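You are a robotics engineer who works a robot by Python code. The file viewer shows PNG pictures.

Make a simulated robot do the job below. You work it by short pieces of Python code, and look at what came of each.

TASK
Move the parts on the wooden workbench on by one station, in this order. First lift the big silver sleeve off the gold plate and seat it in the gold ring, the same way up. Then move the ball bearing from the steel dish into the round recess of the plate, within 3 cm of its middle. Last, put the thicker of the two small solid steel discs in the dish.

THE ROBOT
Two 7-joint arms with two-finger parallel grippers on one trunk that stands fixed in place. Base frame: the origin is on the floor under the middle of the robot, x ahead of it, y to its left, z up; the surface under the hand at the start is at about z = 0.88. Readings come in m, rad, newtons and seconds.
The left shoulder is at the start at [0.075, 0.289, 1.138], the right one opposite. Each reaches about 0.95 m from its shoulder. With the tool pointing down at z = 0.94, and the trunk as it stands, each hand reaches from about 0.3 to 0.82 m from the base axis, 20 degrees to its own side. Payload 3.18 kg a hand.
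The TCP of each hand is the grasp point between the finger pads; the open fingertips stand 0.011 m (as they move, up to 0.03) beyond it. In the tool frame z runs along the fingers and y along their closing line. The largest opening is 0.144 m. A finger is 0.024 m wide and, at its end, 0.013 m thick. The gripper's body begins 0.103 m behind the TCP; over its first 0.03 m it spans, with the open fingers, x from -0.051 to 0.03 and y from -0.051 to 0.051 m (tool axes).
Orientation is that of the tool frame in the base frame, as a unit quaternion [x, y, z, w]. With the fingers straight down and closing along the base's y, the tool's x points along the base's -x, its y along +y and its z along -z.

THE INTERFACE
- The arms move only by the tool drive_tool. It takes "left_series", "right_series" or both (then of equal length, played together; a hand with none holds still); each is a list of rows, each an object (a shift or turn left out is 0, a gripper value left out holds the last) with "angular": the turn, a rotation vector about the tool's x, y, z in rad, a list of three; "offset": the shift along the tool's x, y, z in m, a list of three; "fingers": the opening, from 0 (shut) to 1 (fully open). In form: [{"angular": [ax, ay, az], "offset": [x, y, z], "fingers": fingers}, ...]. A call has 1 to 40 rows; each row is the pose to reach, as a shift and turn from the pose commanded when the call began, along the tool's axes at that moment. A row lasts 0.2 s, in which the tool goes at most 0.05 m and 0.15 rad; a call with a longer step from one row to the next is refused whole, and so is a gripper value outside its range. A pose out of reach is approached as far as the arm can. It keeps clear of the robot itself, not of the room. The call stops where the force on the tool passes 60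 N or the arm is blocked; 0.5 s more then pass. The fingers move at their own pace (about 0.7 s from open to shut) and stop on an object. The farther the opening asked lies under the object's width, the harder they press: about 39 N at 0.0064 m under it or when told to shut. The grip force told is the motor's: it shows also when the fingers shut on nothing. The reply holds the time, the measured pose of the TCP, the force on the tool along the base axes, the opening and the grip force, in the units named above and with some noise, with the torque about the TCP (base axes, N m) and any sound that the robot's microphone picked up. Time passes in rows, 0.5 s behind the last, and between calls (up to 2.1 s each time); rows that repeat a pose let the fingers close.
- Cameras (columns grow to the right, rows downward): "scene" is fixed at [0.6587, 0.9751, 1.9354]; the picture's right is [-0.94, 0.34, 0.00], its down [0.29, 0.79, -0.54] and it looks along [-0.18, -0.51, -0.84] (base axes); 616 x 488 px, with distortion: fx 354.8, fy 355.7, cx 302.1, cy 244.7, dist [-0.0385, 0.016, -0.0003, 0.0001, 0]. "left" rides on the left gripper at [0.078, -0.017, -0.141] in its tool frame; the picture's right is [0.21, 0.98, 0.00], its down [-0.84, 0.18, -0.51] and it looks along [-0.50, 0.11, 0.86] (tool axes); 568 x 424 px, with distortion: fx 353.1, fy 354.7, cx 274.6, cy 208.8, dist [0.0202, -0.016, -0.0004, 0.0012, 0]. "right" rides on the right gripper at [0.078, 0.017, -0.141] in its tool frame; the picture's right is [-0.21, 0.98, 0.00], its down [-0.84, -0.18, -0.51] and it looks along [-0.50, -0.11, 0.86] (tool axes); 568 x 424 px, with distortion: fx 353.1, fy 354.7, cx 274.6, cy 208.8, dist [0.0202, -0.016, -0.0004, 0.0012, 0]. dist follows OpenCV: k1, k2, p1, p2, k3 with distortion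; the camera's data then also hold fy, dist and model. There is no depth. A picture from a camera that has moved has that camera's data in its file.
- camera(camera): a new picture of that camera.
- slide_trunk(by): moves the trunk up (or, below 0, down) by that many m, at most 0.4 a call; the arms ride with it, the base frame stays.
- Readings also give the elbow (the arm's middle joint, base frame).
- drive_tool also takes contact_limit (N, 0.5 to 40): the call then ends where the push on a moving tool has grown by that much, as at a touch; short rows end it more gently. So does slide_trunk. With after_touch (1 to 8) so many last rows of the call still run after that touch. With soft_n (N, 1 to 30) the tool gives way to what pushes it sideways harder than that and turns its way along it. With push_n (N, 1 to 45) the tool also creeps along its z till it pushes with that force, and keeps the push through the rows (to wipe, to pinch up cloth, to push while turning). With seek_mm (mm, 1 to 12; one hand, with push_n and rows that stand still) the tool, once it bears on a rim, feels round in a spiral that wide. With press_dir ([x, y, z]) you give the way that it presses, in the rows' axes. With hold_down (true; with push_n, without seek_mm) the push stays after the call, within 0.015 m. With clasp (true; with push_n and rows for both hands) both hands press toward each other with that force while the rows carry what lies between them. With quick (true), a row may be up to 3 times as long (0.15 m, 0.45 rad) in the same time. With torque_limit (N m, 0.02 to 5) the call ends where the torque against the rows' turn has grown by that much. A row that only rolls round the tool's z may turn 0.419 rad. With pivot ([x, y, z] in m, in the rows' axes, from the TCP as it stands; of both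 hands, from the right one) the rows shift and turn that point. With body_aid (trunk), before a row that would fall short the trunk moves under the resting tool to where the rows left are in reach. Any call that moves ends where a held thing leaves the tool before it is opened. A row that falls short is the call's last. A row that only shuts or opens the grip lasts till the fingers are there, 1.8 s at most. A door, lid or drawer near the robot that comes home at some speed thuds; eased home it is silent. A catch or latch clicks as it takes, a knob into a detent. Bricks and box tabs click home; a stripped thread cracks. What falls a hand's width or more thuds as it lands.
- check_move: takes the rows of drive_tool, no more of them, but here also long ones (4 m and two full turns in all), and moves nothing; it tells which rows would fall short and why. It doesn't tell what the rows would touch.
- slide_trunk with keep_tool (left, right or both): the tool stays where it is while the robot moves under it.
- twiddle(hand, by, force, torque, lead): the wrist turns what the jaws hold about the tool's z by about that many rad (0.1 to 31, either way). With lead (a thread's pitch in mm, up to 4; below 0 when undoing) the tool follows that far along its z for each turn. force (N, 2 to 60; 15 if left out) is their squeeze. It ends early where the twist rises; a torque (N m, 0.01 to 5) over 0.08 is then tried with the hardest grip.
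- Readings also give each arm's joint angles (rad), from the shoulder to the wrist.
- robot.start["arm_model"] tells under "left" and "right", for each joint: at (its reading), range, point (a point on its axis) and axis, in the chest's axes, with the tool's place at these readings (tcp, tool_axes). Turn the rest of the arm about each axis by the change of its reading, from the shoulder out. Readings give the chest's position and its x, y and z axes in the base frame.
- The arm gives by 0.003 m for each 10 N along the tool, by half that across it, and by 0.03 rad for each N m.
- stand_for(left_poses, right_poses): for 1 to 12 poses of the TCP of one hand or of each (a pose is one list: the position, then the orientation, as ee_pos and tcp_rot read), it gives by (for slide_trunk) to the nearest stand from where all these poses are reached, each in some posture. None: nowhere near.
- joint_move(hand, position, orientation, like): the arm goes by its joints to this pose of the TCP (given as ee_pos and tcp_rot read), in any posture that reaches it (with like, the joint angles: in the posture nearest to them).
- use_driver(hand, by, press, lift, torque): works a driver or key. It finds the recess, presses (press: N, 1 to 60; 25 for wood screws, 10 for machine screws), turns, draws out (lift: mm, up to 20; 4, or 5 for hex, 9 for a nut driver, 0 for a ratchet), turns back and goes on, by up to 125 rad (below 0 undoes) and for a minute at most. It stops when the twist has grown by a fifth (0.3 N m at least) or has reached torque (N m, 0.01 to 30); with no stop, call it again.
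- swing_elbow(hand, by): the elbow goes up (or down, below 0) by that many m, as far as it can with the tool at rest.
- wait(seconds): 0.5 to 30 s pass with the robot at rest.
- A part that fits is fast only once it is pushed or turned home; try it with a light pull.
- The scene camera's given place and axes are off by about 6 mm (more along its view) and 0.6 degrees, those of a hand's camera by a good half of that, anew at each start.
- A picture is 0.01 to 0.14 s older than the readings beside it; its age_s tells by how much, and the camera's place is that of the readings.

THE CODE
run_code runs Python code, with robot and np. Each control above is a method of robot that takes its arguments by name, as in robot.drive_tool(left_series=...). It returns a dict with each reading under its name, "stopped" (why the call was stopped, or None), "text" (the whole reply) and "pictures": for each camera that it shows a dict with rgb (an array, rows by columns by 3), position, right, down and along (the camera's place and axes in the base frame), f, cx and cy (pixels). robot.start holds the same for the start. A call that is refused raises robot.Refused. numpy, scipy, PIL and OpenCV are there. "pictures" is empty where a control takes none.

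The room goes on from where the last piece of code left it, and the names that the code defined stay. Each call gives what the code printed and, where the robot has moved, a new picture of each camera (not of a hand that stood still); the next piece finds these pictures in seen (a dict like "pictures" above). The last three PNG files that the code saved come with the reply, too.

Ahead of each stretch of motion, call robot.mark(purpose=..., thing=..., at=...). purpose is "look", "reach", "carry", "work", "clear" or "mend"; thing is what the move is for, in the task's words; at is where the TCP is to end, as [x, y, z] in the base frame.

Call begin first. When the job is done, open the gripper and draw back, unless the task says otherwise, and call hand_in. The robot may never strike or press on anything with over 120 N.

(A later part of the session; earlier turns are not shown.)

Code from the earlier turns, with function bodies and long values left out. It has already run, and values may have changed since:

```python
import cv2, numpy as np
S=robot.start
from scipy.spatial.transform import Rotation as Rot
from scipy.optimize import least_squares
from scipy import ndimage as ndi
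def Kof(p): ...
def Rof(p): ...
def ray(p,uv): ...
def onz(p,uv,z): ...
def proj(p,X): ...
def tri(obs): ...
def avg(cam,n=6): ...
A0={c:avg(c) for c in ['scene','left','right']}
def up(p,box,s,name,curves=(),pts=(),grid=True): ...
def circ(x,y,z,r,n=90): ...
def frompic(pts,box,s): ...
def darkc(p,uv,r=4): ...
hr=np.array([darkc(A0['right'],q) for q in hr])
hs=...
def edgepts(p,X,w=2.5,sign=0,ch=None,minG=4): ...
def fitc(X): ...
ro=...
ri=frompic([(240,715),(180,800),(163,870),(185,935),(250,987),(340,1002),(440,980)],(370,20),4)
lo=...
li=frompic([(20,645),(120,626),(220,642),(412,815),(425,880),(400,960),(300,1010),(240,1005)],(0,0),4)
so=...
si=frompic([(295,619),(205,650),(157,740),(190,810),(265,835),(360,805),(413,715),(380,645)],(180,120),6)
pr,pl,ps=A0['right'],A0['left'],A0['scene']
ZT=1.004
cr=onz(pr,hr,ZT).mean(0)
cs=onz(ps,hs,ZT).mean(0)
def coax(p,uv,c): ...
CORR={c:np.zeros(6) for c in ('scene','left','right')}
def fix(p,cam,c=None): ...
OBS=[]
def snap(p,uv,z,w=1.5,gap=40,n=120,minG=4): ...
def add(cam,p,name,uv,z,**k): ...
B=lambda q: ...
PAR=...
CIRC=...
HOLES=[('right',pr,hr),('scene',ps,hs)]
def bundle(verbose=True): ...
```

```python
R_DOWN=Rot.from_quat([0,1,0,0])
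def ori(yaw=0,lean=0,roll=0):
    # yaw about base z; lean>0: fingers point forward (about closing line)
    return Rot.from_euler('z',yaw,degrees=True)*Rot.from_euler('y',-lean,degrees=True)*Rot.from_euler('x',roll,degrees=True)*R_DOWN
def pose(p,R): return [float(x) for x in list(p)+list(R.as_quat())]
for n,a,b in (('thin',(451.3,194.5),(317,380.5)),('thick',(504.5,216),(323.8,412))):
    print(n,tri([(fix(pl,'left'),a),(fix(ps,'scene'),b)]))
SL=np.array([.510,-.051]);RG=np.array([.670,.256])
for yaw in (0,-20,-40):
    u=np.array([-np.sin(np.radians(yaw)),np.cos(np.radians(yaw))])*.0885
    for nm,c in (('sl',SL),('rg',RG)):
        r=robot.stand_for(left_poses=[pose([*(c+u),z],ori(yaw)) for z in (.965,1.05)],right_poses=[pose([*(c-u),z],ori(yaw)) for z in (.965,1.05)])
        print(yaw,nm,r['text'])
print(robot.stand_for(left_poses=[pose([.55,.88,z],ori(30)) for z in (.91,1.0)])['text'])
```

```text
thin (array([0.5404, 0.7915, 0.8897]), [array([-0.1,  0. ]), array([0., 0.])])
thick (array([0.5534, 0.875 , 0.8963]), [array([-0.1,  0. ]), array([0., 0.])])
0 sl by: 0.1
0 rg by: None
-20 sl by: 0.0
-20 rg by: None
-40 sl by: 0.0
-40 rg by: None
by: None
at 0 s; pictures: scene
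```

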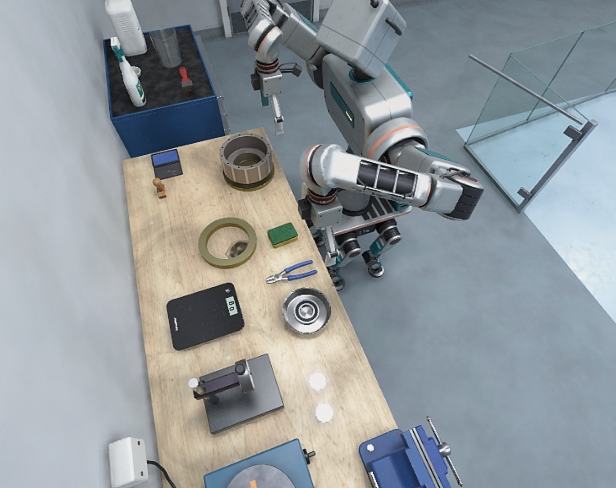

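```python
AM=S['arm_model']
def fk(h,q,chest=None,allp=False):
    m=AM[h]; R=np.eye(3); t=np.zeros(3); pts=[]
    for i in range(7):
        a=np.array(m['axis'][i]);p=np.array(m['point'][i]);pts.append(R@p+t)
        Ri=Rot.from_rotvec(a/np.linalg.norm(a)*(q[i]-m['at'][i])).as_matrix()
        t=t+R@(p-Ri@p);R=R@Ri
    cp,ca=chest or (np.array(S['chest position']),np.array(S['chest axes']))
    C=ca.T; P=C@(R@np.array(m['tcp'])+t)+cp; T=C@R@np.array(m['tool_axes']).T
    if allp: return P,T,np.array(pts)@C.T+cp
    return P,T
def ik(h,p,R,q0,chest=None,w=.01):
    rg=np.array(AM[h]['range']);q0=np.clip(q0,rg[:,0]+.021,rg[:,1]-.021)
    def f(q):
        P,T=fk(h,q,chest);return np.r_[(P-p),.3*(Rot.from_matrix(T)*R.inv()).as_rotvec(),w*(q-q0)]
    r=least_squares(f,q0,bounds=(rg[:,0]+.02,rg[:,1]-.02));return r.x,np.linalg.norm(r.fun[:6])
for h in ('left','right'):
    print(fk(h,S[h+'_joint angles'],allp=True))
q=np.array(S['left_joint angles'])
for e in (.035,.2,.4,.6,.8,1.0):
    q[3]=e;_,_,pp=fk('left',q,allp=True);print(e,np.linalg.norm(pp[5]-pp[1]))
def sf(**k): return robot.stand_for(**k)['text']
for yaw in (0,-20,-40):
    u=np.array([-np.sin(np.radians(yaw)),np.cos(np.radians(yaw))])*.0885
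    for nm,c in (('sl',SL),('rg',RG)):
        print(yaw,nm,'L',sf(left_poses=[pose([*(c+u),z],ori(yaw)) for z in (.965,1.03)]),'R',sf(right_poses=[pose([*(c-u),z],ori(yaw)) for z in (.965,1.03)]))
for lean in (10,15,20,25,30,40):
    print(lean,sf(left_poses=[pose([.553,.875,z],ori(50,lean)) for z in (.91,.97)]))
```

```text
(array([0.442 , 0.5239, 1.1842]), array([[-1.    , -0.0034,  0.0014],
       [-0.0034,  1.    , -0.0031],
       [-0.0014, -0.0032, -1.    ]]), array([[0.0743, 0.2168, 1.1381],
       [0.0743, 0.2898, 1.1381],
       [0.0849, 0.3867, 1.1872],
       [0.1376, 0.6045, 1.3127],
       [0.2379, 0.5974, 1.3618],
       [0.4417, 0.5246, 1.4352],
       [0.4417, 0.5244, 1.3802]]))
(array([0.4164, 0.034 , 1.1878]), array([[-0.9999, -0.    , -0.0008],
       [-0.    ,  1.    ,  0.    ],
       [ 0.0008, -0.    , -0.9999]]), array([[ 0.0743, -0.2144,  1.1381],
       [ 0.0743, -0.2874,  1.1381],
       [ 0.1565, -0.2979,  1.2092],
       [ 0.3503, -0.2912,  1.3775],
       [ 0.3874, -0.1909,  1.4108],
       [ 0.4166,  0.034 ,  1.4387],
       [ 0.4165,  0.034 ,  1.3837]]))
0.035 0.7010899044235934
0.2 0.7028465831055336
0.4 0.698577282551374
0.6 0.6873391483855782
0.8 0.6692451281633202
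1.0 0.6444771039277913
0 sl L by: 0.1 R by: 0.0
0 rg L by: -0.1 R by: None
-20 sl L by: 0.0 R by: 0.0
-20 rg L by: -0.2 R by: None
-40 sl L by: 0.0 R by: 0.0
-40 rg L by: -0.1 R by: None
10 by: None
15 by: None
20 by: -0.1
25 by: -0.1
30 by: -0.1
40 by: -0.1
at 0 s; pictures: scene
```

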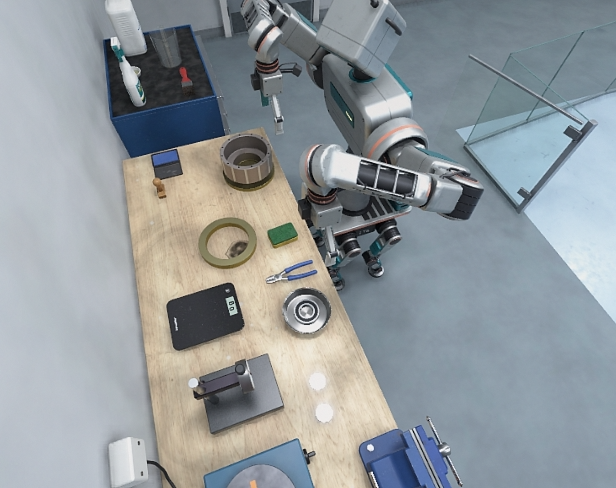

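```python
def state(n=4):
    rs=[robot.camera(camera='scene') for i in range(n)]
    return rs
r=robot.camera(camera='scene');print(r['text'],list(r.keys()))
CMD={h:(np.array(S[h+'_ee_pos']),Rot.from_quat(S[h+'_tcp_rot'])) for h in ('left','right')}
def rows(h,poses):
    p0,R0=CMD[h];out=[]
    for t in poses:
        d=dict(offset=[float(x) for x in R0.inv().apply(np.array(t[0])-p0)],angular=[float(x) for x in (R0.inv()*t[1]).as_rotvec()])
        if len(t)>2 and t[2] is not None: d['fingers']=float(np.clip(t[2]/.144,0,1))
        out.append(d)
    return out
def pair(c,z,yaw,ll,lr):
    u=np.array([-np.sin(np.radians(yaw)),np.cos(np.radians(yaw))])*.0885
    return ([*(c+u),z],ori(yaw,ll)),([*(c-u),z],ori(yaw,lr))
for y0,y1,ll,lr in ((0,0,0,30),(0,0,15,30),(-15,0,0,30),(-15,0,10,25),(-15,0,25,25),(-15,0,0,35)):
    seq=[pair(SL,1.07,y0,ll,lr),pair(SL,.98,y0,ll,lr),pair(SL,1.02,y0,ll,lr),pair((SL+RG)/2,1.02,(y0+y1)/2,ll,lr),pair(RG,1.02,y1,ll,lr),pair(RG,.96,y1,ll,lr)]
    r=robot.check_move(left_series=rows('left',[s[0] for s in seq]),right_series=rows('right',[s[1] for s in seq]))
    print((y0,y1,ll,lr),r['text'])
```

```text
taken ['stopped', 'text', 'taken', 'pictures']
(0, 0, 0, 30) left hand would fall short: row 1, 2, 3, 4, 5, 6 (row 1: joint 1, 7 at its end (1 is at the shoulder); short by 0.275 m and 0.0 rad; another posture of the arm reaches the last pose; with body_aid the robot looks for a place from which the rows are in reach)
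right hand would fall short: row 5, 6 (row 5: the arm would meet the robot's body; short by 0.022 m and 0.0 rad; no clear posture reaches the last pose from here; it does with the tool turned by [0.227, 0.0, 0.122] rad about the base axes; with body_aid the robot looks for a place from which the rows are in reach)
(0, 0, 15, 30) left hand would fall short: row 1, 2, 3, 4, 5, 6 (row 1: joint 1, 7 at its end (1 is at the shoulder); short by 0.302 m and 0.157 rad; another posture of the arm reaches the last pose; with body_aid the robot looks for a place from which the rows are in reach)
right hand would fall short: row 5, 6 (row 5: the arm would meet the robot's body; short by 0.022 m and 0.0 rad; no clear posture reaches the last pose from here; it does with the tool turned by [0.227, 0.0, 0.122] rad about the base axes; with body_aid the robot looks for a place from which the rows are in reach)
(-15, 0, 0, 30) left hand would fall short: row 1, 2, 3, 4, 5, 6 (row 1: joint 1, 7 at its end (1 is at the shoulder); short by 0.244 m and 0.122 rad; another posture of the arm reaches the last pose; with body_aid the robot looks for a place from which the rows are in reach)
right hand would fall short: row 5, 6 (row 5: the arm would meet the robot's body; short by 0.023 m and 0.017 rad; no clear posture reaches the last pose from here; it does with the tool turned by [0.227, 0.0, 0.122] rad about the base axes; with body_aid the robot looks for a place from which the rows are in reach)
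(-15, 0, 10, 25) left hand would fall short: row 1, 2, 3, 4, 5, 6 (row 1: joint 1, 7 at its end (1 is at the shoulder); short by 0.277 m and 0.175 rad; another posture of the arm reaches the last pose; with body_aid the robot looks for a place from which the rows are in reach)
right hand would fall short: row 5, 6 (row 5: the arm would meet the robot's body; short by 0.034 m and 0.017 rad; no clear posture reaches the last pose from here; it does with the tool turned by [0.244, 0.0, 0.105] rad about the base axes; with body_aid the robot looks for a place from which the rows are in reach)
(-15, 0, 25, 25) left hand would fall short: row 1, 2, 3, 4, 5, 6 (row 1: joint 1, 7 at its end (1 is at the shoulder); short by 0.31 m and 0.314 rad; another posture of the arm reaches the last pose; with body_aid the robot looks for a place from which the rows are in reach)
right hand would fall short: row 5, 6 (row 5: the arm would meet the robot's body; short by 0.034 m and 0.017 rad; no clear posture reaches the last pose from here; it does with the tool turned by [0.244, 0.0, 0.105] rad about the base axes; with body_aid the robot looks for a place from which the rows are in reach)
(-15, 0, 0, 35) left hand would fall short: row 1, 2, 3, 4, 5, 6 (row 1: joint 1, 7 at its end (1 is at the shoulder); short by 0.244 m and 0.122 rad; another posture of the arm reaches the last pose; with body_aid the robot looks for a place from which the rows are in reach)
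right hand would fall short: row 5 (row 5: the arm would meet the robot's body; short by 0.012 m and 0.0 rad; no clear posture reaches the last pose from here; it does with the tool turned by [0.157, 0.192, 0.105] rad about the base axes; with body_aid the robot looks for a place from which the rows are in reach)
at 0 s; pictures: scene
```

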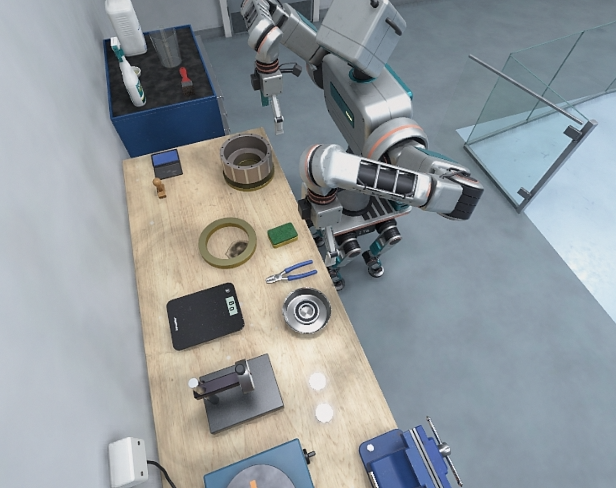

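```python
import time
t=time.time()
for yaw in (-30,-15,0,15,30):
    o=[]
    for lr in (10,15,20,25,30,35,40):
        o.append((lr,sf(right_poses=[pose(*pair(RG,z,yaw,0,lr)[1]) for z in (.96,1.015)])[4:]))
    print('R ring',yaw,o)
for yaw in (-45,-30,-15,0,15):
    o=[]
    for ll in (0,10,20,30):
        o.append((ll,sf(left_poses=[pose(*pair(RG,z,yaw,ll,0)[0]) for z in (.96,1.015)])[4:],sf(left_poses=[pose(*pair(SL,z,yaw,ll,0)[0]) for z in (.98,1.06)])[4:]))
    print('L ring/sleeve',yaw,o)
print(time.time()-t)
```

```text
R ring -30 [(10, 'None'), (15, 'None'), (20, 'None'), (25, 'None'), (30, 'None'), (35, 'None'), (40, 'None')]
R ring -15 [(10, 'None'), (15, 'None'), (20, 'None'), (25, 'None'), (30, 'None'), (35, 'None'), (40, 'None')]
R ring 0 [(10, 'None'), (15, 'None'), (20, 'None'), (25, 'None'), (30, 'None'), (35, 'None'), (40, 'None')]
R ring 15 [(10, 'None'), (15, 'None'), (20, 'None'), (25, 'None'), (30, 'None'), (35, 'None'), (40, 'None')]
R ring 30 [(10, 'None'), (15, 'None'), (20, 'None'), (25, 'None'), (30, 'None'), (35, '-0.1'), (40, '-0.1')]
L ring/sleeve -45 [(0, '-0.2', '0.0'), (10, '-0.2', '0.0'), (20, '-0.1', '0.0'), (30, '-0.1', '0.1')]
L ring/sleeve -30 [(0, '-0.2', '0.0'), (10, '-0.2', '0.1'), (20, '-0.1', '0.1'), (30, '0.0', '0.1')]
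L ring/sleeve -15 [(0, '-0.2', '0.0'), (10, '-0.1', '0.1'), (20, '0.0', '0.1'), (30, '0.0', '0.1')]
L ring/sleeve 0 [(0, '-0.1', '0.1'), (10, '0.0', '0.1'), (20, '0.0', '0.1'), (30, '0.0', '0.1')]
L ring/sleeve 15 [(0, '-0.1', '0.1'), (10, '0.0', '0.1'), (20, '0.0', '-0.1'), (30, '0.0', '0.1')]
8.599224090576172
at 0 s; pictures: scene
```

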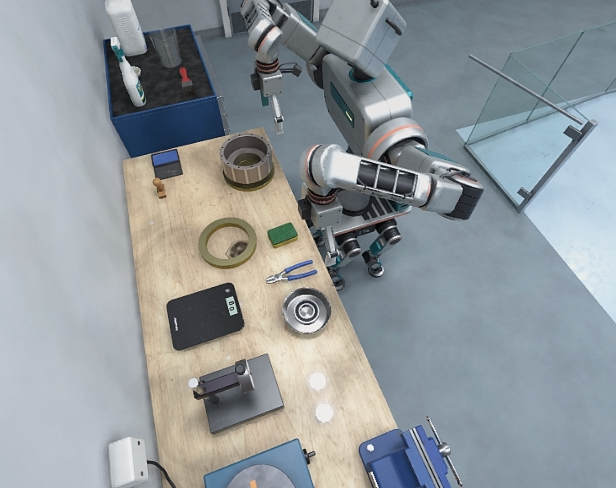

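```python
def gp(c,z,yaw):
    u=np.array([-np.sin(np.radians(yaw)),np.cos(np.radians(yaw))])*.0885
    return np.array([*(c-u),z]),ori(yaw)
for yaw in (-90,-105,-120,-135):
    print(yaw,sf(left_poses=[pose(*gp(SL,z,yaw)) for z in (.98,1.09)]),sf(left_poses=[pose(*gp(RG,z,yaw)) for z in (.96,1.04)]))
for yaw in (-60,-90,-120):
  for lean in (0,10,20):
    print('plate',yaw,lean,sf(left_poses=[pose([.51,-.05,z],ori(yaw,lean)) for z in (.92,1.0)]))
qs=np.array(S['left_joint angles'])
for yaw in (-105,-120):
  for q1 in (1.6,1.9,2.2,2.4):
    q,e=ik('left',*gp(SL,1.09,yaw),np.array([q1,.1,-1.56+(2.4-q1),1.49,-1.57,2.09,1.9]))
    print(yaw,q,round(e,4),fk('left',q,allp=True)[2][3])
    print('   ',[fk('left',qs+(q-qs)*s)[0].round(2).tolist() for s in np.linspace(0,1,7)])
for yaw in (0,20,40,55):
    print(yaw,robot.check_move(right_series=rows('right',[([.44,-.30,1.17],ori(yaw))]))['text'])
```

```text
-90 by: -0.1 by: 0.0
-105 by: -0.1 by: 0.0
-120 by: -0.1 by: 0.0
-135 by: -0.1 by: 0.0
plate -60 0 by: 0.0
plate -60 10 by: 0.0
plate -60 20 by: 0.1
plate -90 0 by: 0.0
plate -90 10 by: 0.0
plate -90 20 by: 0.0
plate -120 0 by: 0.0
plate -120 10 by: 0.0
plate -120 20 by: 0.0
-105 [ 1.9992  0.1065 -1.3298  1.6779 -2.0422  2.2568  2.1441] 0.0003 [0.4203 0.2984 1.2552]
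    [[0.44, 0.52, 1.18], [0.42, 0.57, 1.11], [0.45, 0.52, 1.04], [0.5, 0.39, 1.02], [0.52, 0.22, 1.05], [0.48, 0.07, 1.09], [0.42, -0.03, 1.09]]
-105 [ 2.0677  0.1201 -1.4052  1.6773 -1.9164  2.1449  2.1857] 0.0002 [0.4123 0.3029 1.2764]
    [[0.44, 0.52, 1.18], [0.42, 0.57, 1.11], [0.45, 0.52, 1.04], [0.51, 0.38, 1.03], [0.52, 0.21, 1.06], [0.48, 0.06, 1.1], [0.42, -0.03, 1.09]]
-105 [ 2.1584  0.1303 -1.5048  1.6769 -1.7652  2.0118  2.2194] 0.0003 [0.3996 0.3062 1.3036]
    [[0.44, 0.52, 1.18], [0.42, 0.57, 1.11], [0.46, 0.51, 1.05], [0.51, 0.37, 1.04], [0.52, 0.19, 1.08], [0.48, 0.05, 1.11], [0.42, -0.03, 1.09]]
-105 [ 2.2319  0.132  -1.5855  1.6766 -1.6503  1.9133  2.2325] 0.0003 [0.3879 0.3068 1.3249]
    [[0.44, 0.52, 1.18], [0.42, 0.57, 1.11], [0.46, 0.5, 1.05], [0.52, 0.36, 1.04], [0.52, 0.18, 1.09], [0.47, 0.04, 1.11], [0.42, -0.03, 1.09]]
-120 [ 2.0126  0.1672 -1.3522  1.7061 -2.0123  2.2355  1.8612] 0.0002 [0.4178 0.3203 1.2588]
    [[0.44, 0.52, 1.18], [0.42, 0.57, 1.11], [0.45, 0.52, 1.04], [0.5, 0.39, 1.02], [0.52, 0.23, 1.05], [0.49, 0.08, 1.09], [0.43, -0.01, 1.09]]
-120 [ 2.0803  0.179  -1.4281  1.7056 -1.8934  2.1282  1.8988] 0.0001 [0.4095 0.3242 1.2795]
    [[0.44, 0.52, 1.18], [0.42, 0.57, 1.11], [0.45, 0.52, 1.04], [0.5, 0.38, 1.03], [0.52, 0.22, 1.06], [0.48, 0.08, 1.1], [0.43, -0.01, 1.09]]
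-120 [ 2.1677  0.1867 -1.5259  1.7052 -1.753   2.0028  1.9286] 0.0002 [0.3971 0.3267 1.3053]
    [[0.44, 0.52, 1.18], [0.42, 0.57, 1.12], [0.45, 0.51, 1.05], [0.51, 0.37, 1.04], [0.52, 0.21, 1.07], [0.48, 0.07, 1.1], [0.43, -0.01, 1.09]]
-120 [ 2.237   0.187  -1.6034  1.705  -1.6479  1.9113  1.9401] 0.0002 [0.3859 0.3268 1.3252]
    [[0.44, 0.52, 1.18], [0.42, 0.57, 1.12], [0.46, 0.51, 1.05], [0.51, 0.36, 1.04], [0.52, 0.19, 1.08], [0.47, 0.06, 1.11], [0.43, -0.01, 1.09]]
0 every row is in reach
20 right hand would fall short: row 1 (row 1: joint 7 at its end (1 is at the shoulder); short by 0.073 m and 0.087 rad; another posture of the arm reaches the last pose; with body_aid the robot looks for a place from which the rows are in reach)
40 right hand would fall short: row 1 (row 1: joint 7 at its end (1 is at the shoulder); short by 0.142 m and 0.297 rad; another posture of the arm reaches the last pose; with body_aid the robot looks for a place from which the rows are in reach)
55 right hand would fall short: row 1 (row 1: joint 7 at its end (1 is at the shoulder); short by 0.175 m and 0.506 rad; another posture of the arm reaches the last pose; with body_aid the robot looks for a place from which the rows are in reach)
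at 0 s; pictures: scene
```

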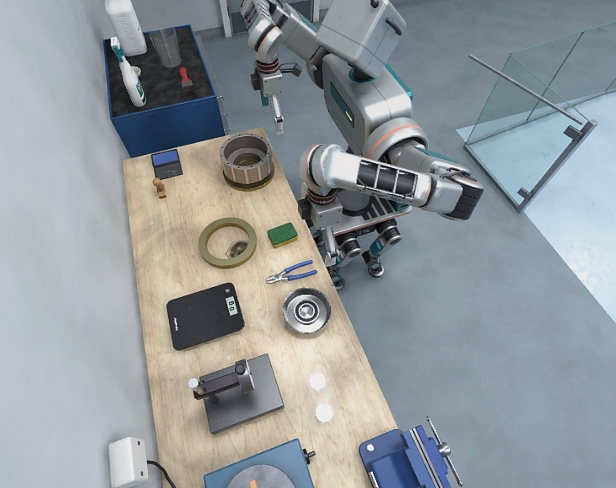

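```python
from scipy.spatial.transform import Slerp
LAST={}
def ease(n,a=.3):
    t=np.linspace(0,1,401);v=np.minimum(1,np.minimum(t,1-t)/a);v=np.sin(v*np.pi/2);s=np.cumsum(v);s=(s-s[0])/(s[-1]-s[0])
    return np.interp(np.arange(1,n+1)/n,t,s)
def path(h,wps,step=.04,astep=.12,blend=.03,f0=None,nmin=2):
    """wps: (pos,R,width or None); corners are rounded"""
    p0,R0=CMD[h]; P=np.array([p0]+[np.array(w[0],float) for w in wps]); Rs=Rot.concatenate([R0]+[w[1] for w in wps])
    F=[f0]+[w[2] if len(w)>2 else None for w in wps]
    L=np.array([max(np.linalg.norm(P[i+1]-P[i]),(Rs[i].inv()*Rs[i+1]).magnitude()*step/astep,1e-5) for i in range(len(wps))]);c=np.r_[0,np.cumsum(L)]
    sl=Slerp(c,Rs)
    def pos(s):
        for i in range(1,len(P)-1):
            b=min(blend,L[i-1]*.5,L[i]*.5)
            if abs(s-c[i])<b:
                u=(s-c[i]+b)/(2*b);A=P[i]+(P[i-1]-P[i])*b/L[i-1];Bq=P[i]+(P[i+1]-P[i])*b/L[i]
                return (1-u)**2*A+2*u*(1-u)*P[i]+u*u*Bq
        return np.array([np.interp(s,c,P[:,k]) for k in range(3)])
    n=max(nmin,int(np.ceil(c[-1]/step*1.3))); out=[]
    for s in np.clip(ease(n)*c[-1],0,c[-1]):
        out.append((pos(s),sl(s),None if f0 is None else float(np.interp(s,c,F))))
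    return out
def brief(r,h='left'):
    print('stopped:',r['stopped']);print('\n'.join(l for l in r['text'].split('\n') if not l.startswith('right' if h=='left' else 'left')))
def drive(h,poses,**k):
    global LAST
    r=robot.drive_tool(**{h+'_series':rows(h,poses)},**k);LAST=r
    if r['stopped'] or any(x in k for x in ('push_n','soft_n')): CMD[h]=(np.array(r[h+'_ee_pos']),Rot.from_quat(r[h+'_tcp_rot']))
    else: CMD[h]=(np.array(poses[-1][0],float),poses[-1][1])
    brief(r,h);return r
def chk(h,poses): print(len(poses),robot.check_move(**{h+'_series':rows(h,poses)})['text'])
VIA=(np.array([.48,.34,1.15]),ori(-40))
qv,e=ik('left',*VIA,np.array([2.4,1.1,-1.75,1.7,-1.7,2.1,2.2]));print(qv,e)
print([fk('left',qs+(qv-qs)*s)[0].round(2).tolist() for s in np.linspace(0,1,7)])
robot.mark(purpose='clear',thing='big silver sleeve',at=[.42,-.285,1.188])
r=drive('right',path('right',[([.42,-.285,1.188],ori(0))],step=.046))
```

```text
[ 2.494   0.9356 -1.8711  1.7941 -1.8719  2.2887  2.4634] 0.00015961234493095796
[[0.44, 0.52, 1.18], [0.4, 0.58, 1.15], [0.4, 0.56, 1.1], [0.43, 0.5, 1.07], [0.47, 0.42, 1.08], [0.48, 0.36, 1.11], [0.48, 0.34, 1.15]]
stopped: None
time: 2.6
right_ee_pos: [0.4199, -0.286, 1.1871]
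right_tcp_rot: [-0.001, 1.0, 0.001, 0.0]
right_wrist_force: [-0.2, 0.5, -0.4]
right_torque: [0.01, 0.02, -0.02]
right_grip_width: 0.144
right_grasp_force: 0.1
right_joint angles: [2.585, 0.885, -1.792, 1.906, -1.735, 2.32, -2.944]
right_elbow: [0.2395, -0.5513, 1.3304]
right joints allow a turn about the tool's z of: [6.109, 0.0]
trunk travel left (down, up): [-0.22, 0.149]
chest position: [0.0545, 0.0013, 1.1404]
chest axes: [[0.9925, -0.0001, -0.122], [0.0001, 1.0, -0.0001], [0.122, 0.0001, 0.9925]]
at 3 s; pictures: scene, right
```

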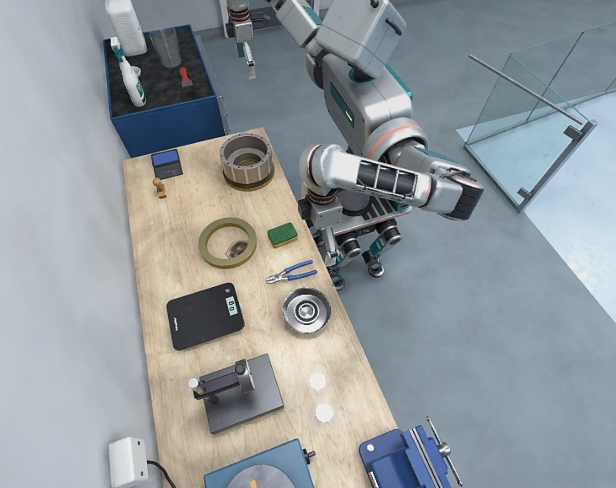

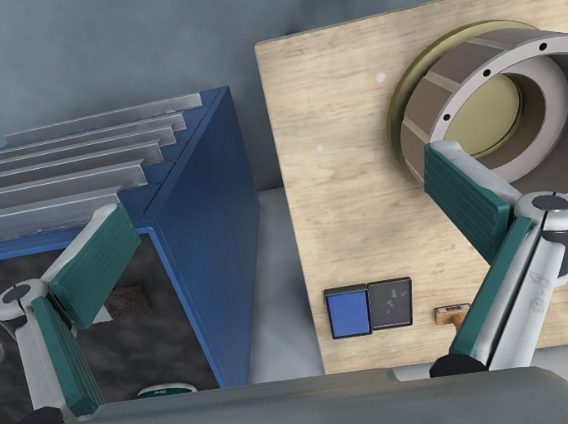

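```python
pr1=avg('right')
print(sf(left_poses=[pose(*gp(SL,z,-105)) for z in (.98,1.09)]))
VIA=(np.array([.47,.25,1.10]),ori(-30))
qv,e=ik('left',*VIA,np.array([2.3,.8,-1.75,1.7,-1.7,2.1,2.6]));print(qv,e)
if qv[6]>2.7:
    VIA=(np.array([.47,.28,1.10]),ori(-40))
    qv,e=ik('left',*VIA,np.array([2.3,.8,-1.75,1.7,-1.7,2.1,2.6]));print(qv,e)
print([fk('left',qs+(qv-qs)*s)[0].round(3).tolist() for s in np.linspace(0,1,7)])
robot.mark(purpose='reach',thing='big silver sleeve',at=gp(SL,.98,-105)[0].tolist())
try:
    r=robot.joint_move(hand='left',position=VIA[0].tolist(),orientation=VIA[1].as_quat().tolist(),like=qv.tolist());brief(r);CMD['left']=VIA
except robot.Refused as e: print('refused',e)
```

```text
by: 0.0
[ 2.2383  0.8228 -1.6358  1.9249 -1.87    2.1858  2.982 ] 0.0009553168506799989
[ 2.3532  0.8824 -1.7812  1.9334 -1.8042  2.1195  2.757 ] 0.00018719224492708844
[[0.442, 0.524, 1.184], [0.404, 0.57, 1.139], [0.408, 0.549, 1.083], [0.441, 0.477, 1.053], [0.468, 0.383, 1.057], [0.475, 0.308, 1.077], [0.47, 0.28, 1.1]]
stopped: None
time: 8.8
left_ee_pos: [0.4694, 0.2801, 1.1005]
left_tcp_rot: [0.341, 0.94, -0.001, 0.002]
left_wrist_force: [-0.2, 0.3, 1.1]
left_torque: [0.0, 0.05, 0.01]
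left_grip_width: 0.1436
left_grasp_force: 0.0
left_joint angles: [2.335, 0.892, -1.756, 1.939, -1.82, 2.138, 2.754]
left_elbow: [0.2835, 0.5513, 1.2847]
trunk travel left (down, up): [-0.22, 0.149]
chest position: [0.0543, 0.0012, 1.1404]
chest axes: [[0.9925, 0.0, -0.1219], [0.0, 1.0, 0.0], [0.1219, 0.0, 0.9925]]
at 9 s; pictures: scene, left
```

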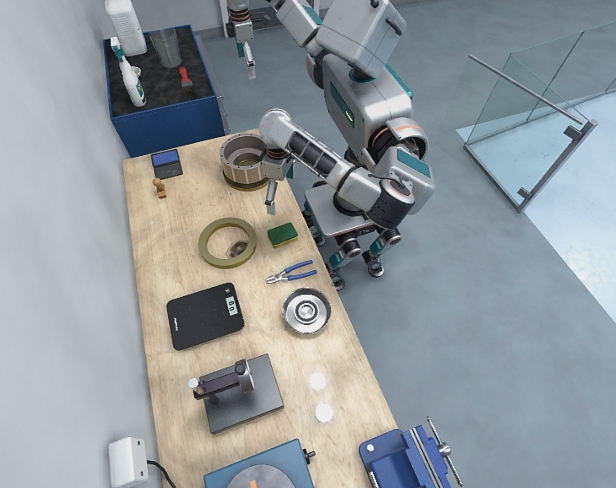

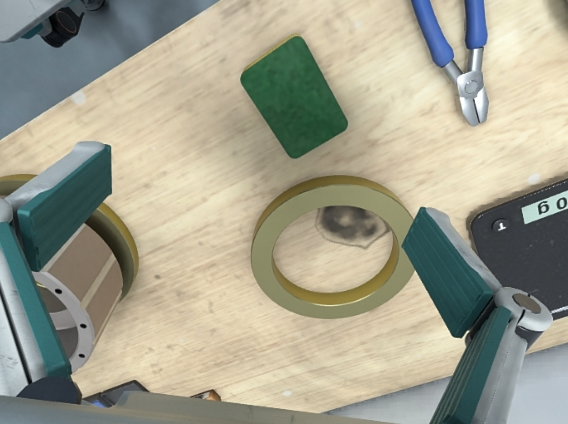

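```python
pl1=avg('left',8)
def C_(name,n=90): return circ(*[PAR[k] for k in CIRC[name]],n)
def H_(): return circ(PAR['sl_x'],PAR['sl_y'],PAR['sl_z'],PAR['sl_rh'],12)
up(fix(pl1,'left'),(240,165,425,330),6,'a.png',[C_(k) for k in ('ring_o','ring_i','ring_ob','ring_ib')])
up(fix(pl1,'left'),(0,165,160,390),5,'b.png',[H_()])
up(fix(pr1,'right'),(370,10,568,210),5,'c.png',[H_()])
```

```text
at 9 s; pictures: a.png, b.png, c.png
```

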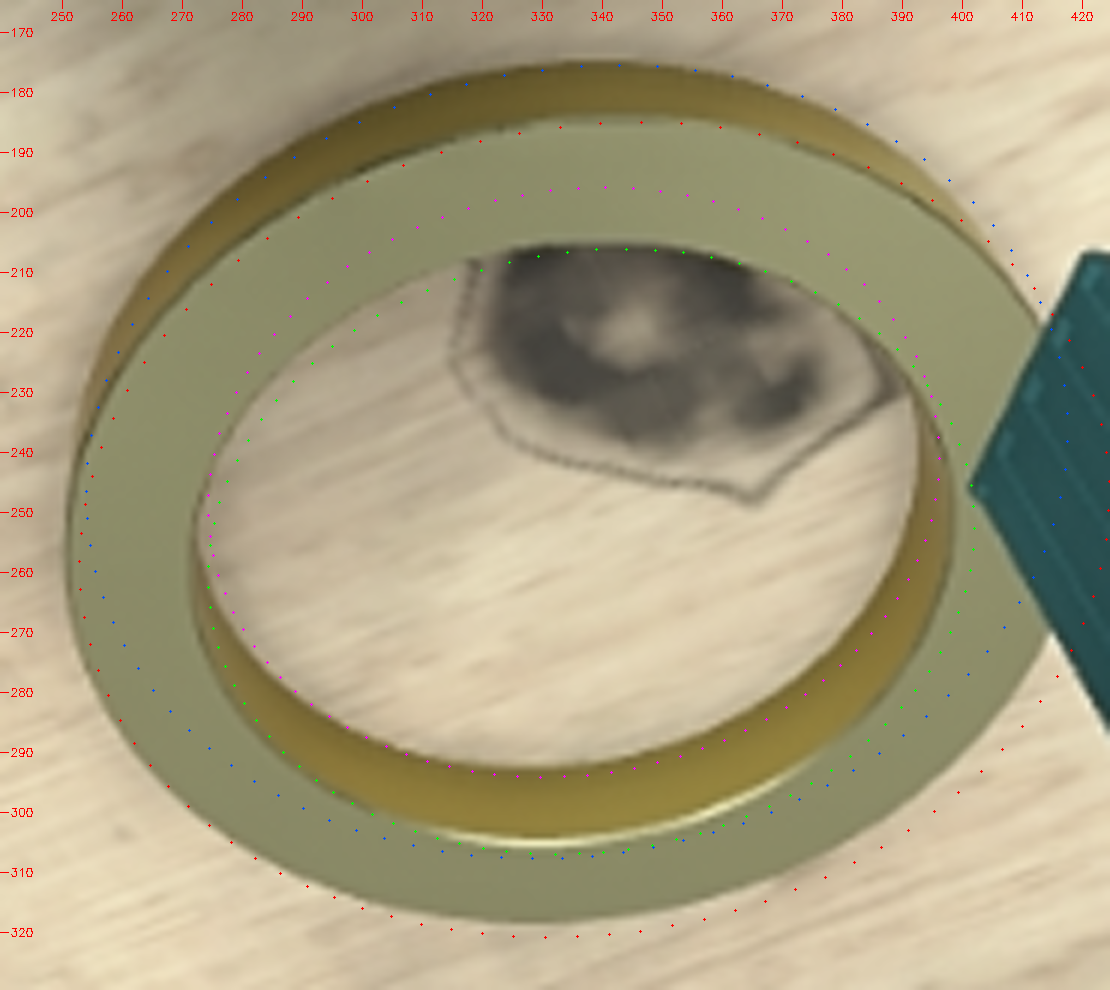

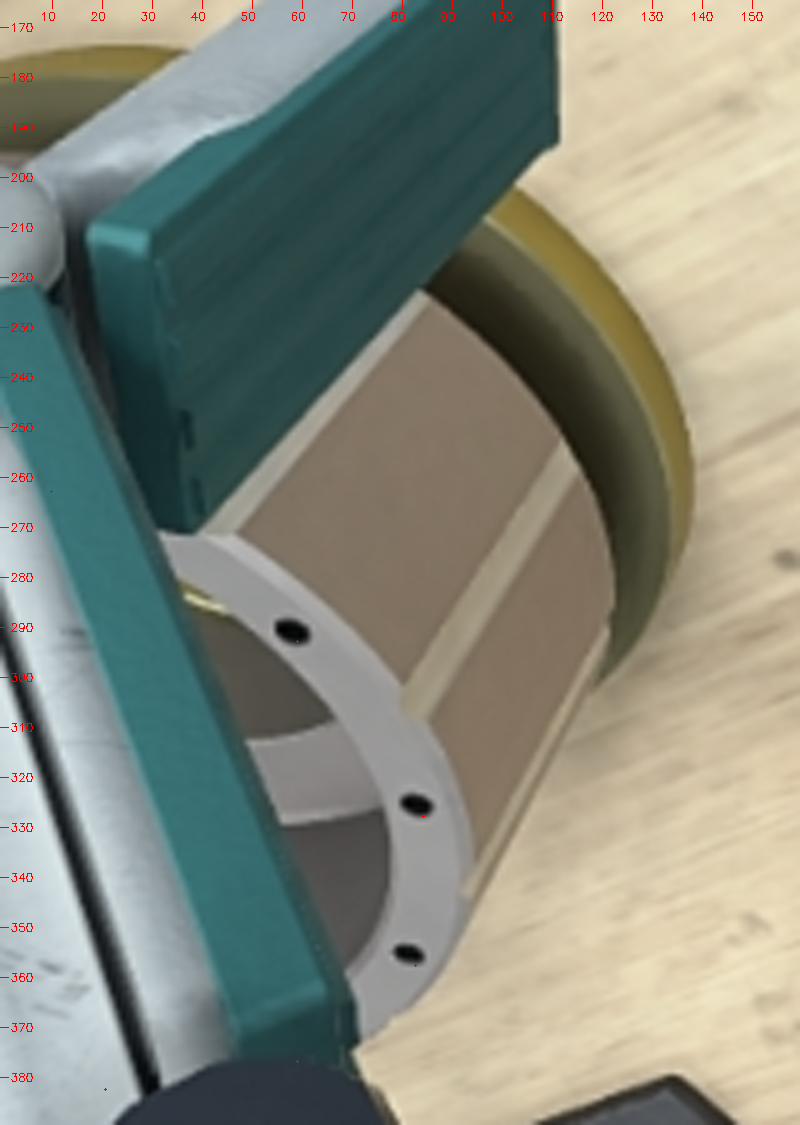

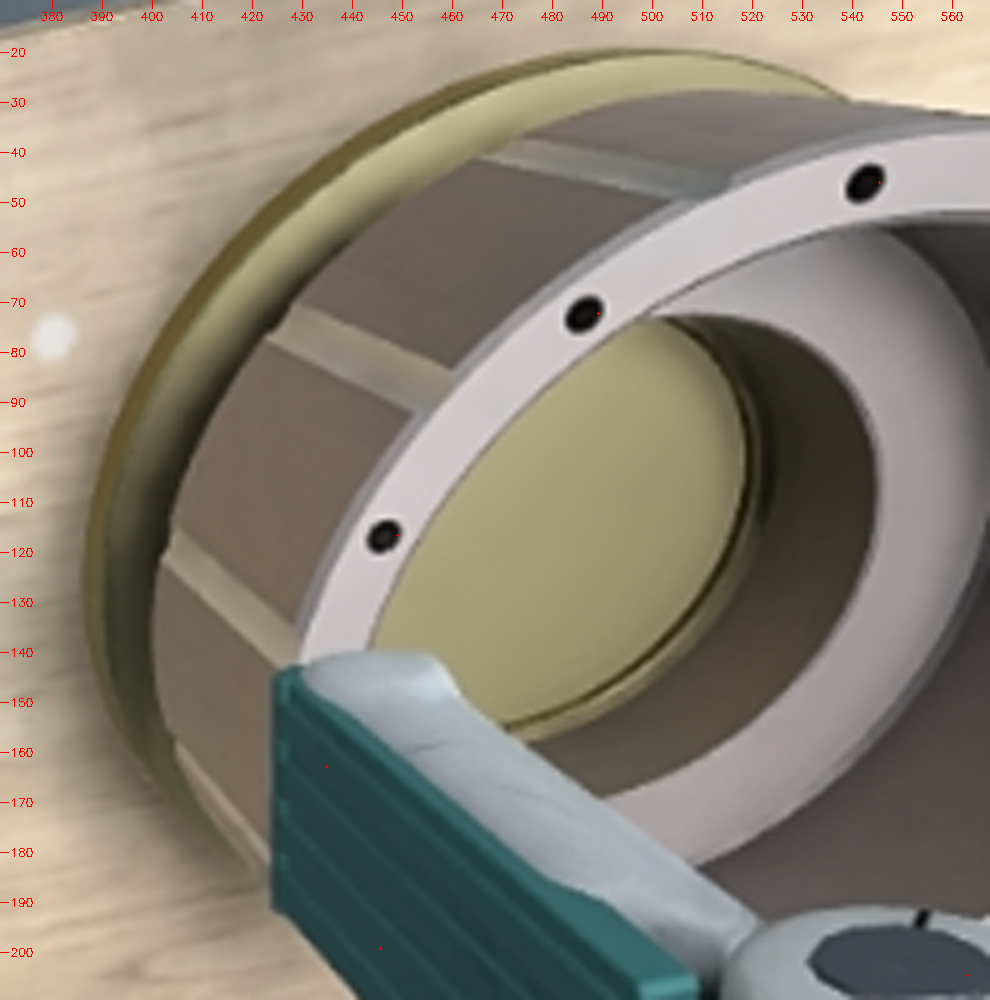

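```python
B=lambda q:frompic(q,(240,165),6)
add('left',pl1,'ring_ob',B([(85,400),(170,250),(330,120),(600,60),(830,115),(950,200)]),.887,gap=50)
add('left',pl1,'ring_ib',B([(215,600),(300,700),(420,757),(540,768),(720,730),(850,620),(915,470)]),.887,gap=50)
add('left',pl1,'ring_o',B([(66,560),(110,700),(280,865),(540,922),(800,860),(950,760),(1040,645)]),.909,gap=50)
add('left',pl1,'ring_i',B([(200,490),(280,360),(450,265),(610,241),(780,275),(860,325)]),.909,gap=50)
HOLES.append(('left',pl1,np.array([darkc(pl1,q,5) for q in frompic([(292,631),(416,804),(408,954)],(0,165),5)])))
HOLES.append(('right',pr1,np.array([darkc(pr1,q,6) for q in frompic([(865,183),(584,314),(383,536)],(370,10),5)])))
B=lambda q:frompic(q,(370,10),5)
add('right',pr1,'sl_bore',B([(700,315),(800,345),(865,430),(877,520),(840,630),(750,735),(620,797)]),.94,gap=50)
PAR.update(pl_x=.51,pl_y=-.05,pl_r=.103); CIRC['pl_b']=('pl_x','pl_y','tab','pl_r')
add('right',pr1,'pl_b',B([(600,48),(440,88),(300,175),(180,310),(105,460),(83,590),(105,700)]),.887,gap=50,w=1.)
add('left',pl1,'pl_b',frompic([(20,50),(100,44),(170,49),(520,185),(610,280),(680,400),(694,500),(670,590)],(0,165),5),.887,gap=30)
add('scene',ps,'pl_b',frompic([(230,680),(330,760),(460,787),(600,755),(700,685),(760,580)],(205,120),11),.887,gap=50)
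bundle()
```

```text
left ring_ob 41 [0.6656 0.2545 0.0996 0.0001]
left ring_ib 55 [0.6643 0.2546 0.0738 0.0001]
left ring_o 56 [0.6641 0.2546 0.0991 0.0001]
left ring_i 36 [0.6662 0.2552 0.0745 0.0002]
right sl_bore 30 [ 0.5088 -0.0532  0.056   0.0002]
right pl_b 31 [ 0.5097 -0.0525  0.1033  0.0001]
left pl_b 29 [ 0.5071 -0.0504  0.1022  0.0001]
scene pl_b 49 [ 0.5099 -0.0484  0.101   0.0003]
right ring_o 65 mean -0.13 sd 0.37
left ring_o 26 mean -0.02 sd 0.75
scene ring_o 108 mean 0.01 sd 0.30
right ring_i 34 mean -0.01 sd 0.53
left ring_i 41 mean 0.20 sd 0.35
scene ring_i 109 mean -0.11 sd 0.36
right ring_ib 26 mean -0.02 sd 0.13
right ring_ob 27 mean 0.09 sd 0.13
left ring_ob 35 mean 0.07 sd 0.26
scene ring_ib 50 mean -0.05 sd 0.13
scene ring_ob 40 mean -0.07 sd 0.11
right sl_i 73 mean 0.02 sd 0.22
right sl_bore 120 mean -0.04 sd 0.19
scene sl_i 118 mean -0.01 sd 0.31
left b_so 120 mean 0.03 sd 0.15
left b_si 120 mean -0.04 sd 0.13
left b_o 117 mean -0.07 sd 0.45
left d_rim 117 mean 0.28 sd 0.58
left d_fl 76 mean -0.02 sd 0.28
scene b_so 120 mean -0.10 sd 0.16
scene b_si 119 mean 0.13 sd 0.16
scene d_rim 75 mean -0.22 sd 0.44
left ring_ob 41 mean 0.05 sd 0.18
left ring_ib 55 mean 0.07 sd 0.15
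left ring_o 56 mean -0.12 sd 0.23
left ring_i 36 mean -0.15 sd 0.38
right sl_bore 30 mean -0.00 sd 0.20
right pl_b 31 mean 0.00 sd 0.12
left pl_b 29 mean 0.01 sd 0.09
scene pl_b 49 mean -0.07 sd 0.16
right holes 0.12
scene holes 0.15
left holes 0.08
right holes 0.05
ring_x 0.6689(0.8), ring_y 0.2584(0.6), ring_z 0.9044(2.6), ring_ro 0.1007(0.2), ring_ri 0.0752(0.1), tab 0.8814(2.6), sl_x 0.5082(0.5), sl_y -0.0513(0.8), sl_z 0.9989(2.5), sl_zi 0.9970(2.5), sl_ri 0.0818(0.2), sl_rh 0.0900(0.1), sl_ph -0.0010(1.1), sl_zl 0.9335(2.5), sl_rb 0.0566(0.1), b_x 0.4993(0.7), b_y 0.5984(0.5), b_z 0.9128(2.7), b_so 0.0347(0.1), b_si 0.0252(0.1), b_o 0.0393(0.1), d_x 0.4987(0.7), d_y 0.5983(0.5), d_z 0.9237(2.7), d_r 0.0739(0.2), d_zf 0.8960(2.7), d_rf 0.0629(0.2), pl_x 0.5086(0.5), pl_y -0.0514(0.7), pl_r 0.1038(0.1)
{'scene': array([-0.0004, -0.0051, -0.0109, -0.0093,  0.0087, -0.0028]), 'left': array([ 0.0009, -0.0036,  0.0017,  0.    ,  0.0067, -0.001 ]), 'right': array([-0.0002, -0.005 , -0.0024,  0.002 ,  0.0021, -0.0015])}
at 9 s; pictures: none, as the robot has not moved
```

```python
SL=np.array([PAR['sl_x'],PAR['sl_y']]);RG=np.array([PAR['ring_x'],PAR['ring_y']])
YAW=-105
p,R=gp(SL,1.05,YAW)
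pp=path('left',[(p+[0,.0,.035],R,.055),(p,R,.05)],f0=.144,blend=.04,step=.04,astep=.13)
t=robot.check_move(left_series=rows('left',pp))['text'];print(t)
if 'every row' in t:
    robot.mark(purpose='reach',thing='big silver sleeve',at=gp(SL,.972,YAW)[0].tolist())
    r=drive('left',pp)
```

```text
every row is in reach
stopped: None
time: 11.8
left_ee_pos: [0.4228, -0.0278, 1.0501]
left_tcp_rot: [0.793, 0.609, 0.002, -0.002]
left_wrist_force: [0.2, 0.2, 0.8]
left_torque: [-0.03, 0.03, -0.01]
left_grip_width: 0.0505
left_grasp_force: 0.0
left_joint angles: [2.143, 0.138, -1.583, 1.747, -1.723, 1.881, 2.309]
left_elbow: [0.4025, 0.3107, 1.2959]
left joints allow a turn about the tool's z of: [5.236, -0.698]
trunk travel left (down, up): [-0.22, 0.149]
chest position: [0.0545, 0.0012, 1.1404]
chest axes: [[0.9925, -0.0001, -0.122], [0.0, 1.0, -0.0001], [0.122, 0.0001, 0.9925]]
at 12 s; pictures: scene, left
```

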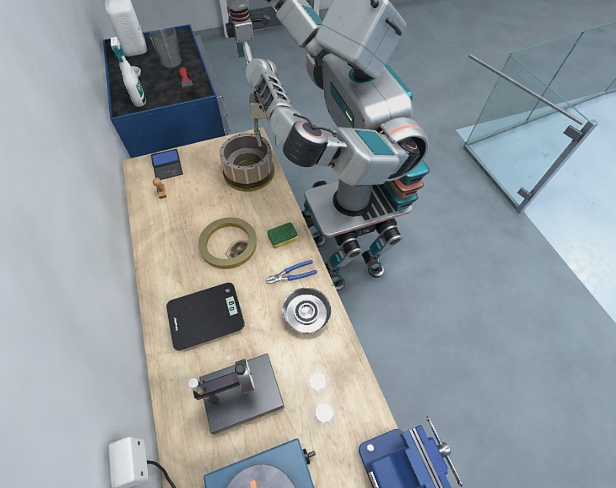

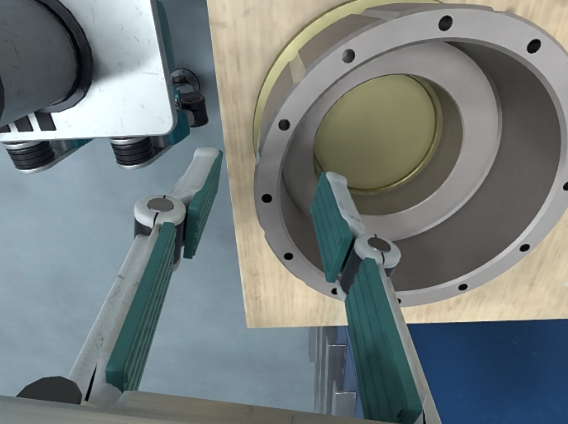

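```python
pl2=avg('left',8)
h2=np.array([darkc(pl2,q,r) for q,r in (((445,23),10),((534,46),10),((284,125),8),((266.5,198),7),((288,256),6),((463,287),6),((525,247),6))])
print(h2)
HOLES.append(('left',pl2,h2))
bundle(False)
up(fix(pl2,'left'),(170,0,568,320),3,'a.png',[H_(),C_('sl_i'),C_('sl_bore'),C_('pl_b'),circ(PAR['sl_x'],PAR['sl_y'],PAR['sl_zi'],.098)])
# finger tip corners in tool frame
q=fix(pl2,'left');p0,R0=CMD['left']
for uv,y in (((222,151),-.025),((218,186),-.025),((322,173),.025),((311,208),.025),((193,258),-.025),((326,280),.025)):
    d=R0.inv().apply(ray(q,uv)[0]);o=R0.inv().apply(q['position']-p0);print(uv,o+d*(y-o[1])/d[1])
```

```text
[[444.9614  22.6683]
 [533.3991  45.716 ]
 [283.9273 124.6135]
 [266.4396 197.9487]
 [288.0634 255.9166]
 [462.5207 286.6834]
 [524.2702 247.375 ]]
ring_x 0.6692(0.5), ring_y 0.2596(0.3), ring_z 0.9050(2.4), ring_ro 0.1006(0.1), ring_ri 0.0751(0.1), tab 0.8821(2.4), sl_x 0.5092(0.3), sl_y -0.0497(0.4), sl_z 0.9996(2.4), sl_zi 0.9976(2.4), sl_ri 0.0817(0.1), sl_rh 0.0899(0.1), sl_ph -0.0000(0.8), sl_zl 0.9338(2.4), sl_rb 0.0565(0.1), b_x 0.4989(0.5), b_y 0.5992(0.4), b_z 0.9139(2.5), b_so 0.0347(0.1), b_si 0.0252(0.1), b_o 0.0392(0.1), d_x 0.4982(0.5), d_y 0.5991(0.4), d_z 0.9248(2.5), d_r 0.0737(0.2), d_zf 0.8970(2.6), d_rf 0.0628(0.2), pl_x 0.5094(0.4), pl_y -0.0502(0.4), pl_r 0.1036(0.1)
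{'scene': array([ 0.0018, -0.0054, -0.0106, -0.0097,  0.007 , -0.0043]), 'left': array([ 0.0024, -0.0026,  0.0015,  0.0016,  0.0059, -0.0027]), 'right': array([ 0.0017, -0.0032, -0.0023,  0.0044,  0.0015, -0.0019])}
(222, 151) [ 0.0239 -0.025  -0.0022]
(218, 186) [ 0.0032 -0.025   0.0066]
(322, 173) [0.0112 0.025  0.0272]
(311, 208) [-0.0101  0.025   0.0273]
(193, 258) [ 0.0104 -0.025  -0.0555]
(326, 280) [-0.0084  0.025  -0.0324]
at 12 s; pictures: a.png
```

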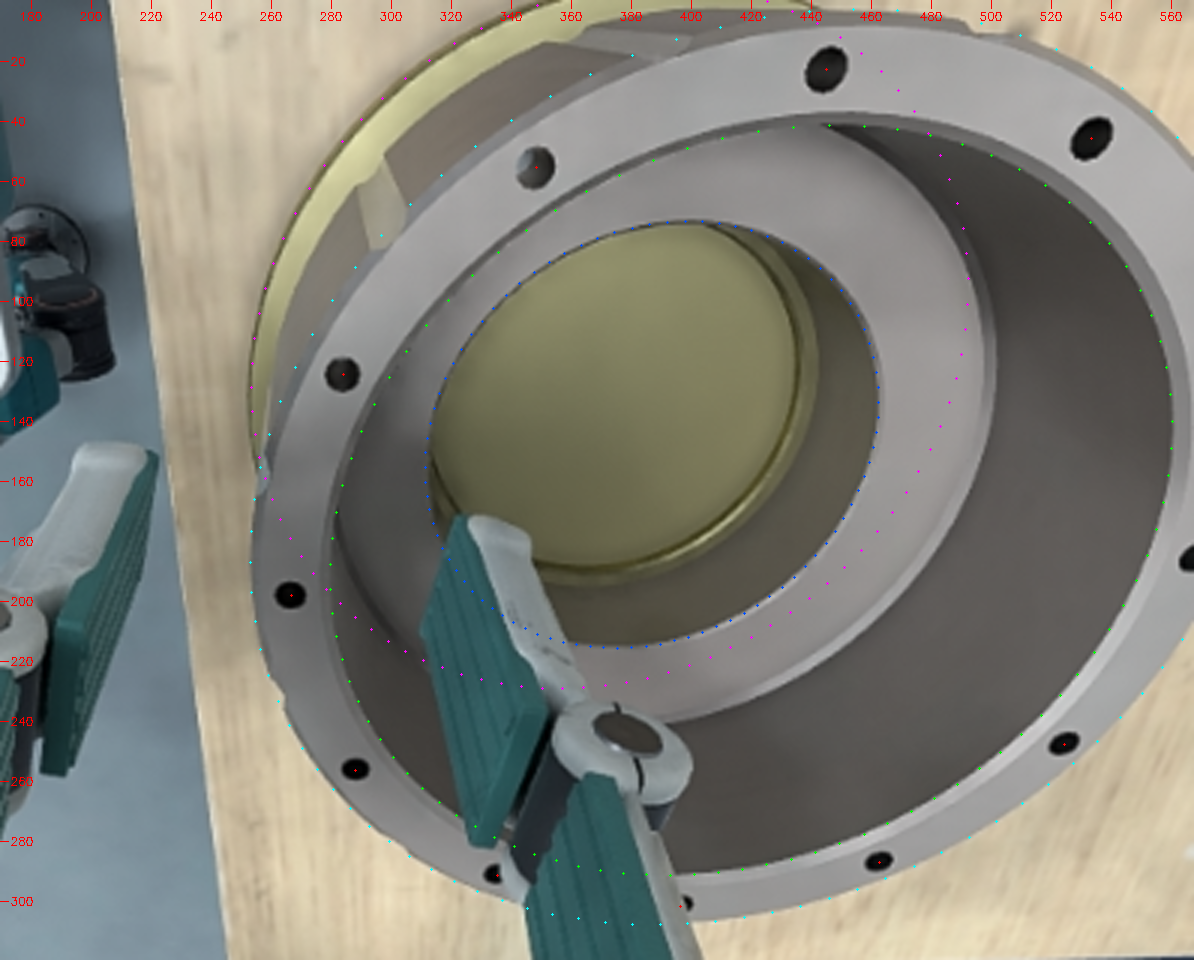

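```python
SL=np.array([PAR['sl_x'],PAR['sl_y']]);RG=np.array([PAR['ring_x'],PAR['ring_y']])
def gp(c,z,yaw):
    u=np.array([-np.sin(np.radians(yaw)),np.cos(np.radians(yaw))])*.0894
    return np.array([*(c-u),z]),ori(yaw)
p,R=gp(SL,.972,YAW)
pp=path('left',[(p,R,.036)],f0=.05,step=.02)+[(p,R,0.),(p,R,0.),(p,R,0.)]
robot.mark(purpose='reach',thing='big silver sleeve',at=p.tolist())
r=drive('left',pp)
```

```text
stopped: None
time: 14.3
left_ee_pos: [0.4249, -0.0263, 0.9721]
left_tcp_rot: [0.787, 0.617, 0.001, -0.001]
left_wrist_force: [0.9, 1.5, 0.4]
left_mean force: [1.36, 1.41, 0.29]
left_torque: [-0.03, -0.04, 0.56]
left_grip_width: 0.0147
left_grasp_force: 38.5
left_joint angles: [2.016, 0.143, -1.651, 1.829, -1.815, 1.763, 2.44]
left_elbow: [0.4181, 0.3086, 1.2517]
left joints allow a turn about the tool's z of: [5.411, -1.047]
trunk travel left (down, up): [-0.22, 0.149]
chest position: [0.0548, 0.0013, 1.1404]
chest axes: [[0.9925, 0.0, -0.1224], [0.0, 1.0, -0.0001], [0.1224, 0.0001, 0.9925]]
at 14 s; pictures: scene, left
```

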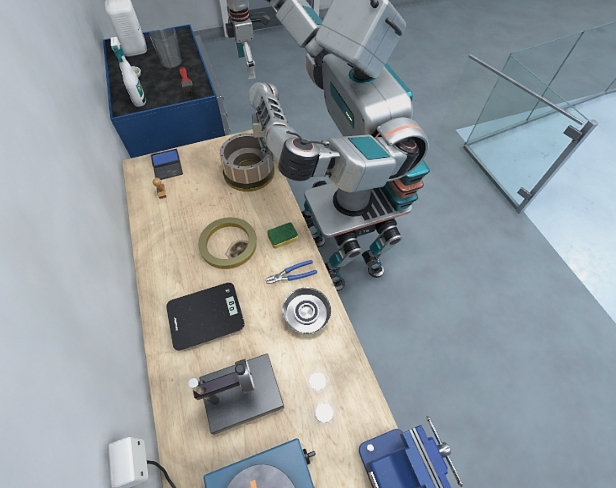

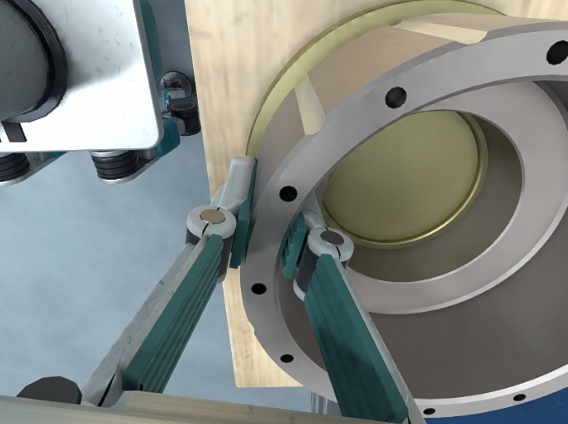

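```python
pl3=avg('left',4)
p,R=gp(SL,1.012,YAW)
robot.mark(purpose='carry',thing='big silver sleeve',at=gp(RG,.96,YAW)[0].tolist())
pp=[(gp(SL,.972+d,YAW)[0],R) for d in (.001,.003,.006,.010,.014,.019,.025,.031,.036,.039,.04)]
r=drive('left',pp)
```

```text
stopped: None
time: 17.0
left_ee_pos: [0.4234, -0.0253, 1.0109]
left_tcp_rot: [0.793, 0.609, -0.002, -0.002]
left_wrist_force: [-1.1, 1.2, -24.9]
left_torque: [0.64, 1.77, 0.05]
left_grip_width: 0.025
left_grasp_force: 39.1
left_joint angles: [2.079, 0.148, -1.611, 1.798, -1.759, 1.819, 2.367]
left_elbow: [0.4172, 0.3111, 1.2714]
left joints allow a turn about the tool's z of: [5.236, -0.698]
trunk travel left (down, up): [-0.22, 0.149]
chest position: [0.0557, 0.0011, 1.1393]
chest axes: [[0.9924, 0.0, -0.1233], [0.0, 1.0, 0.0], [0.1233, 0.0, 0.9924]]
at 17 s; pictures: scene, left
```

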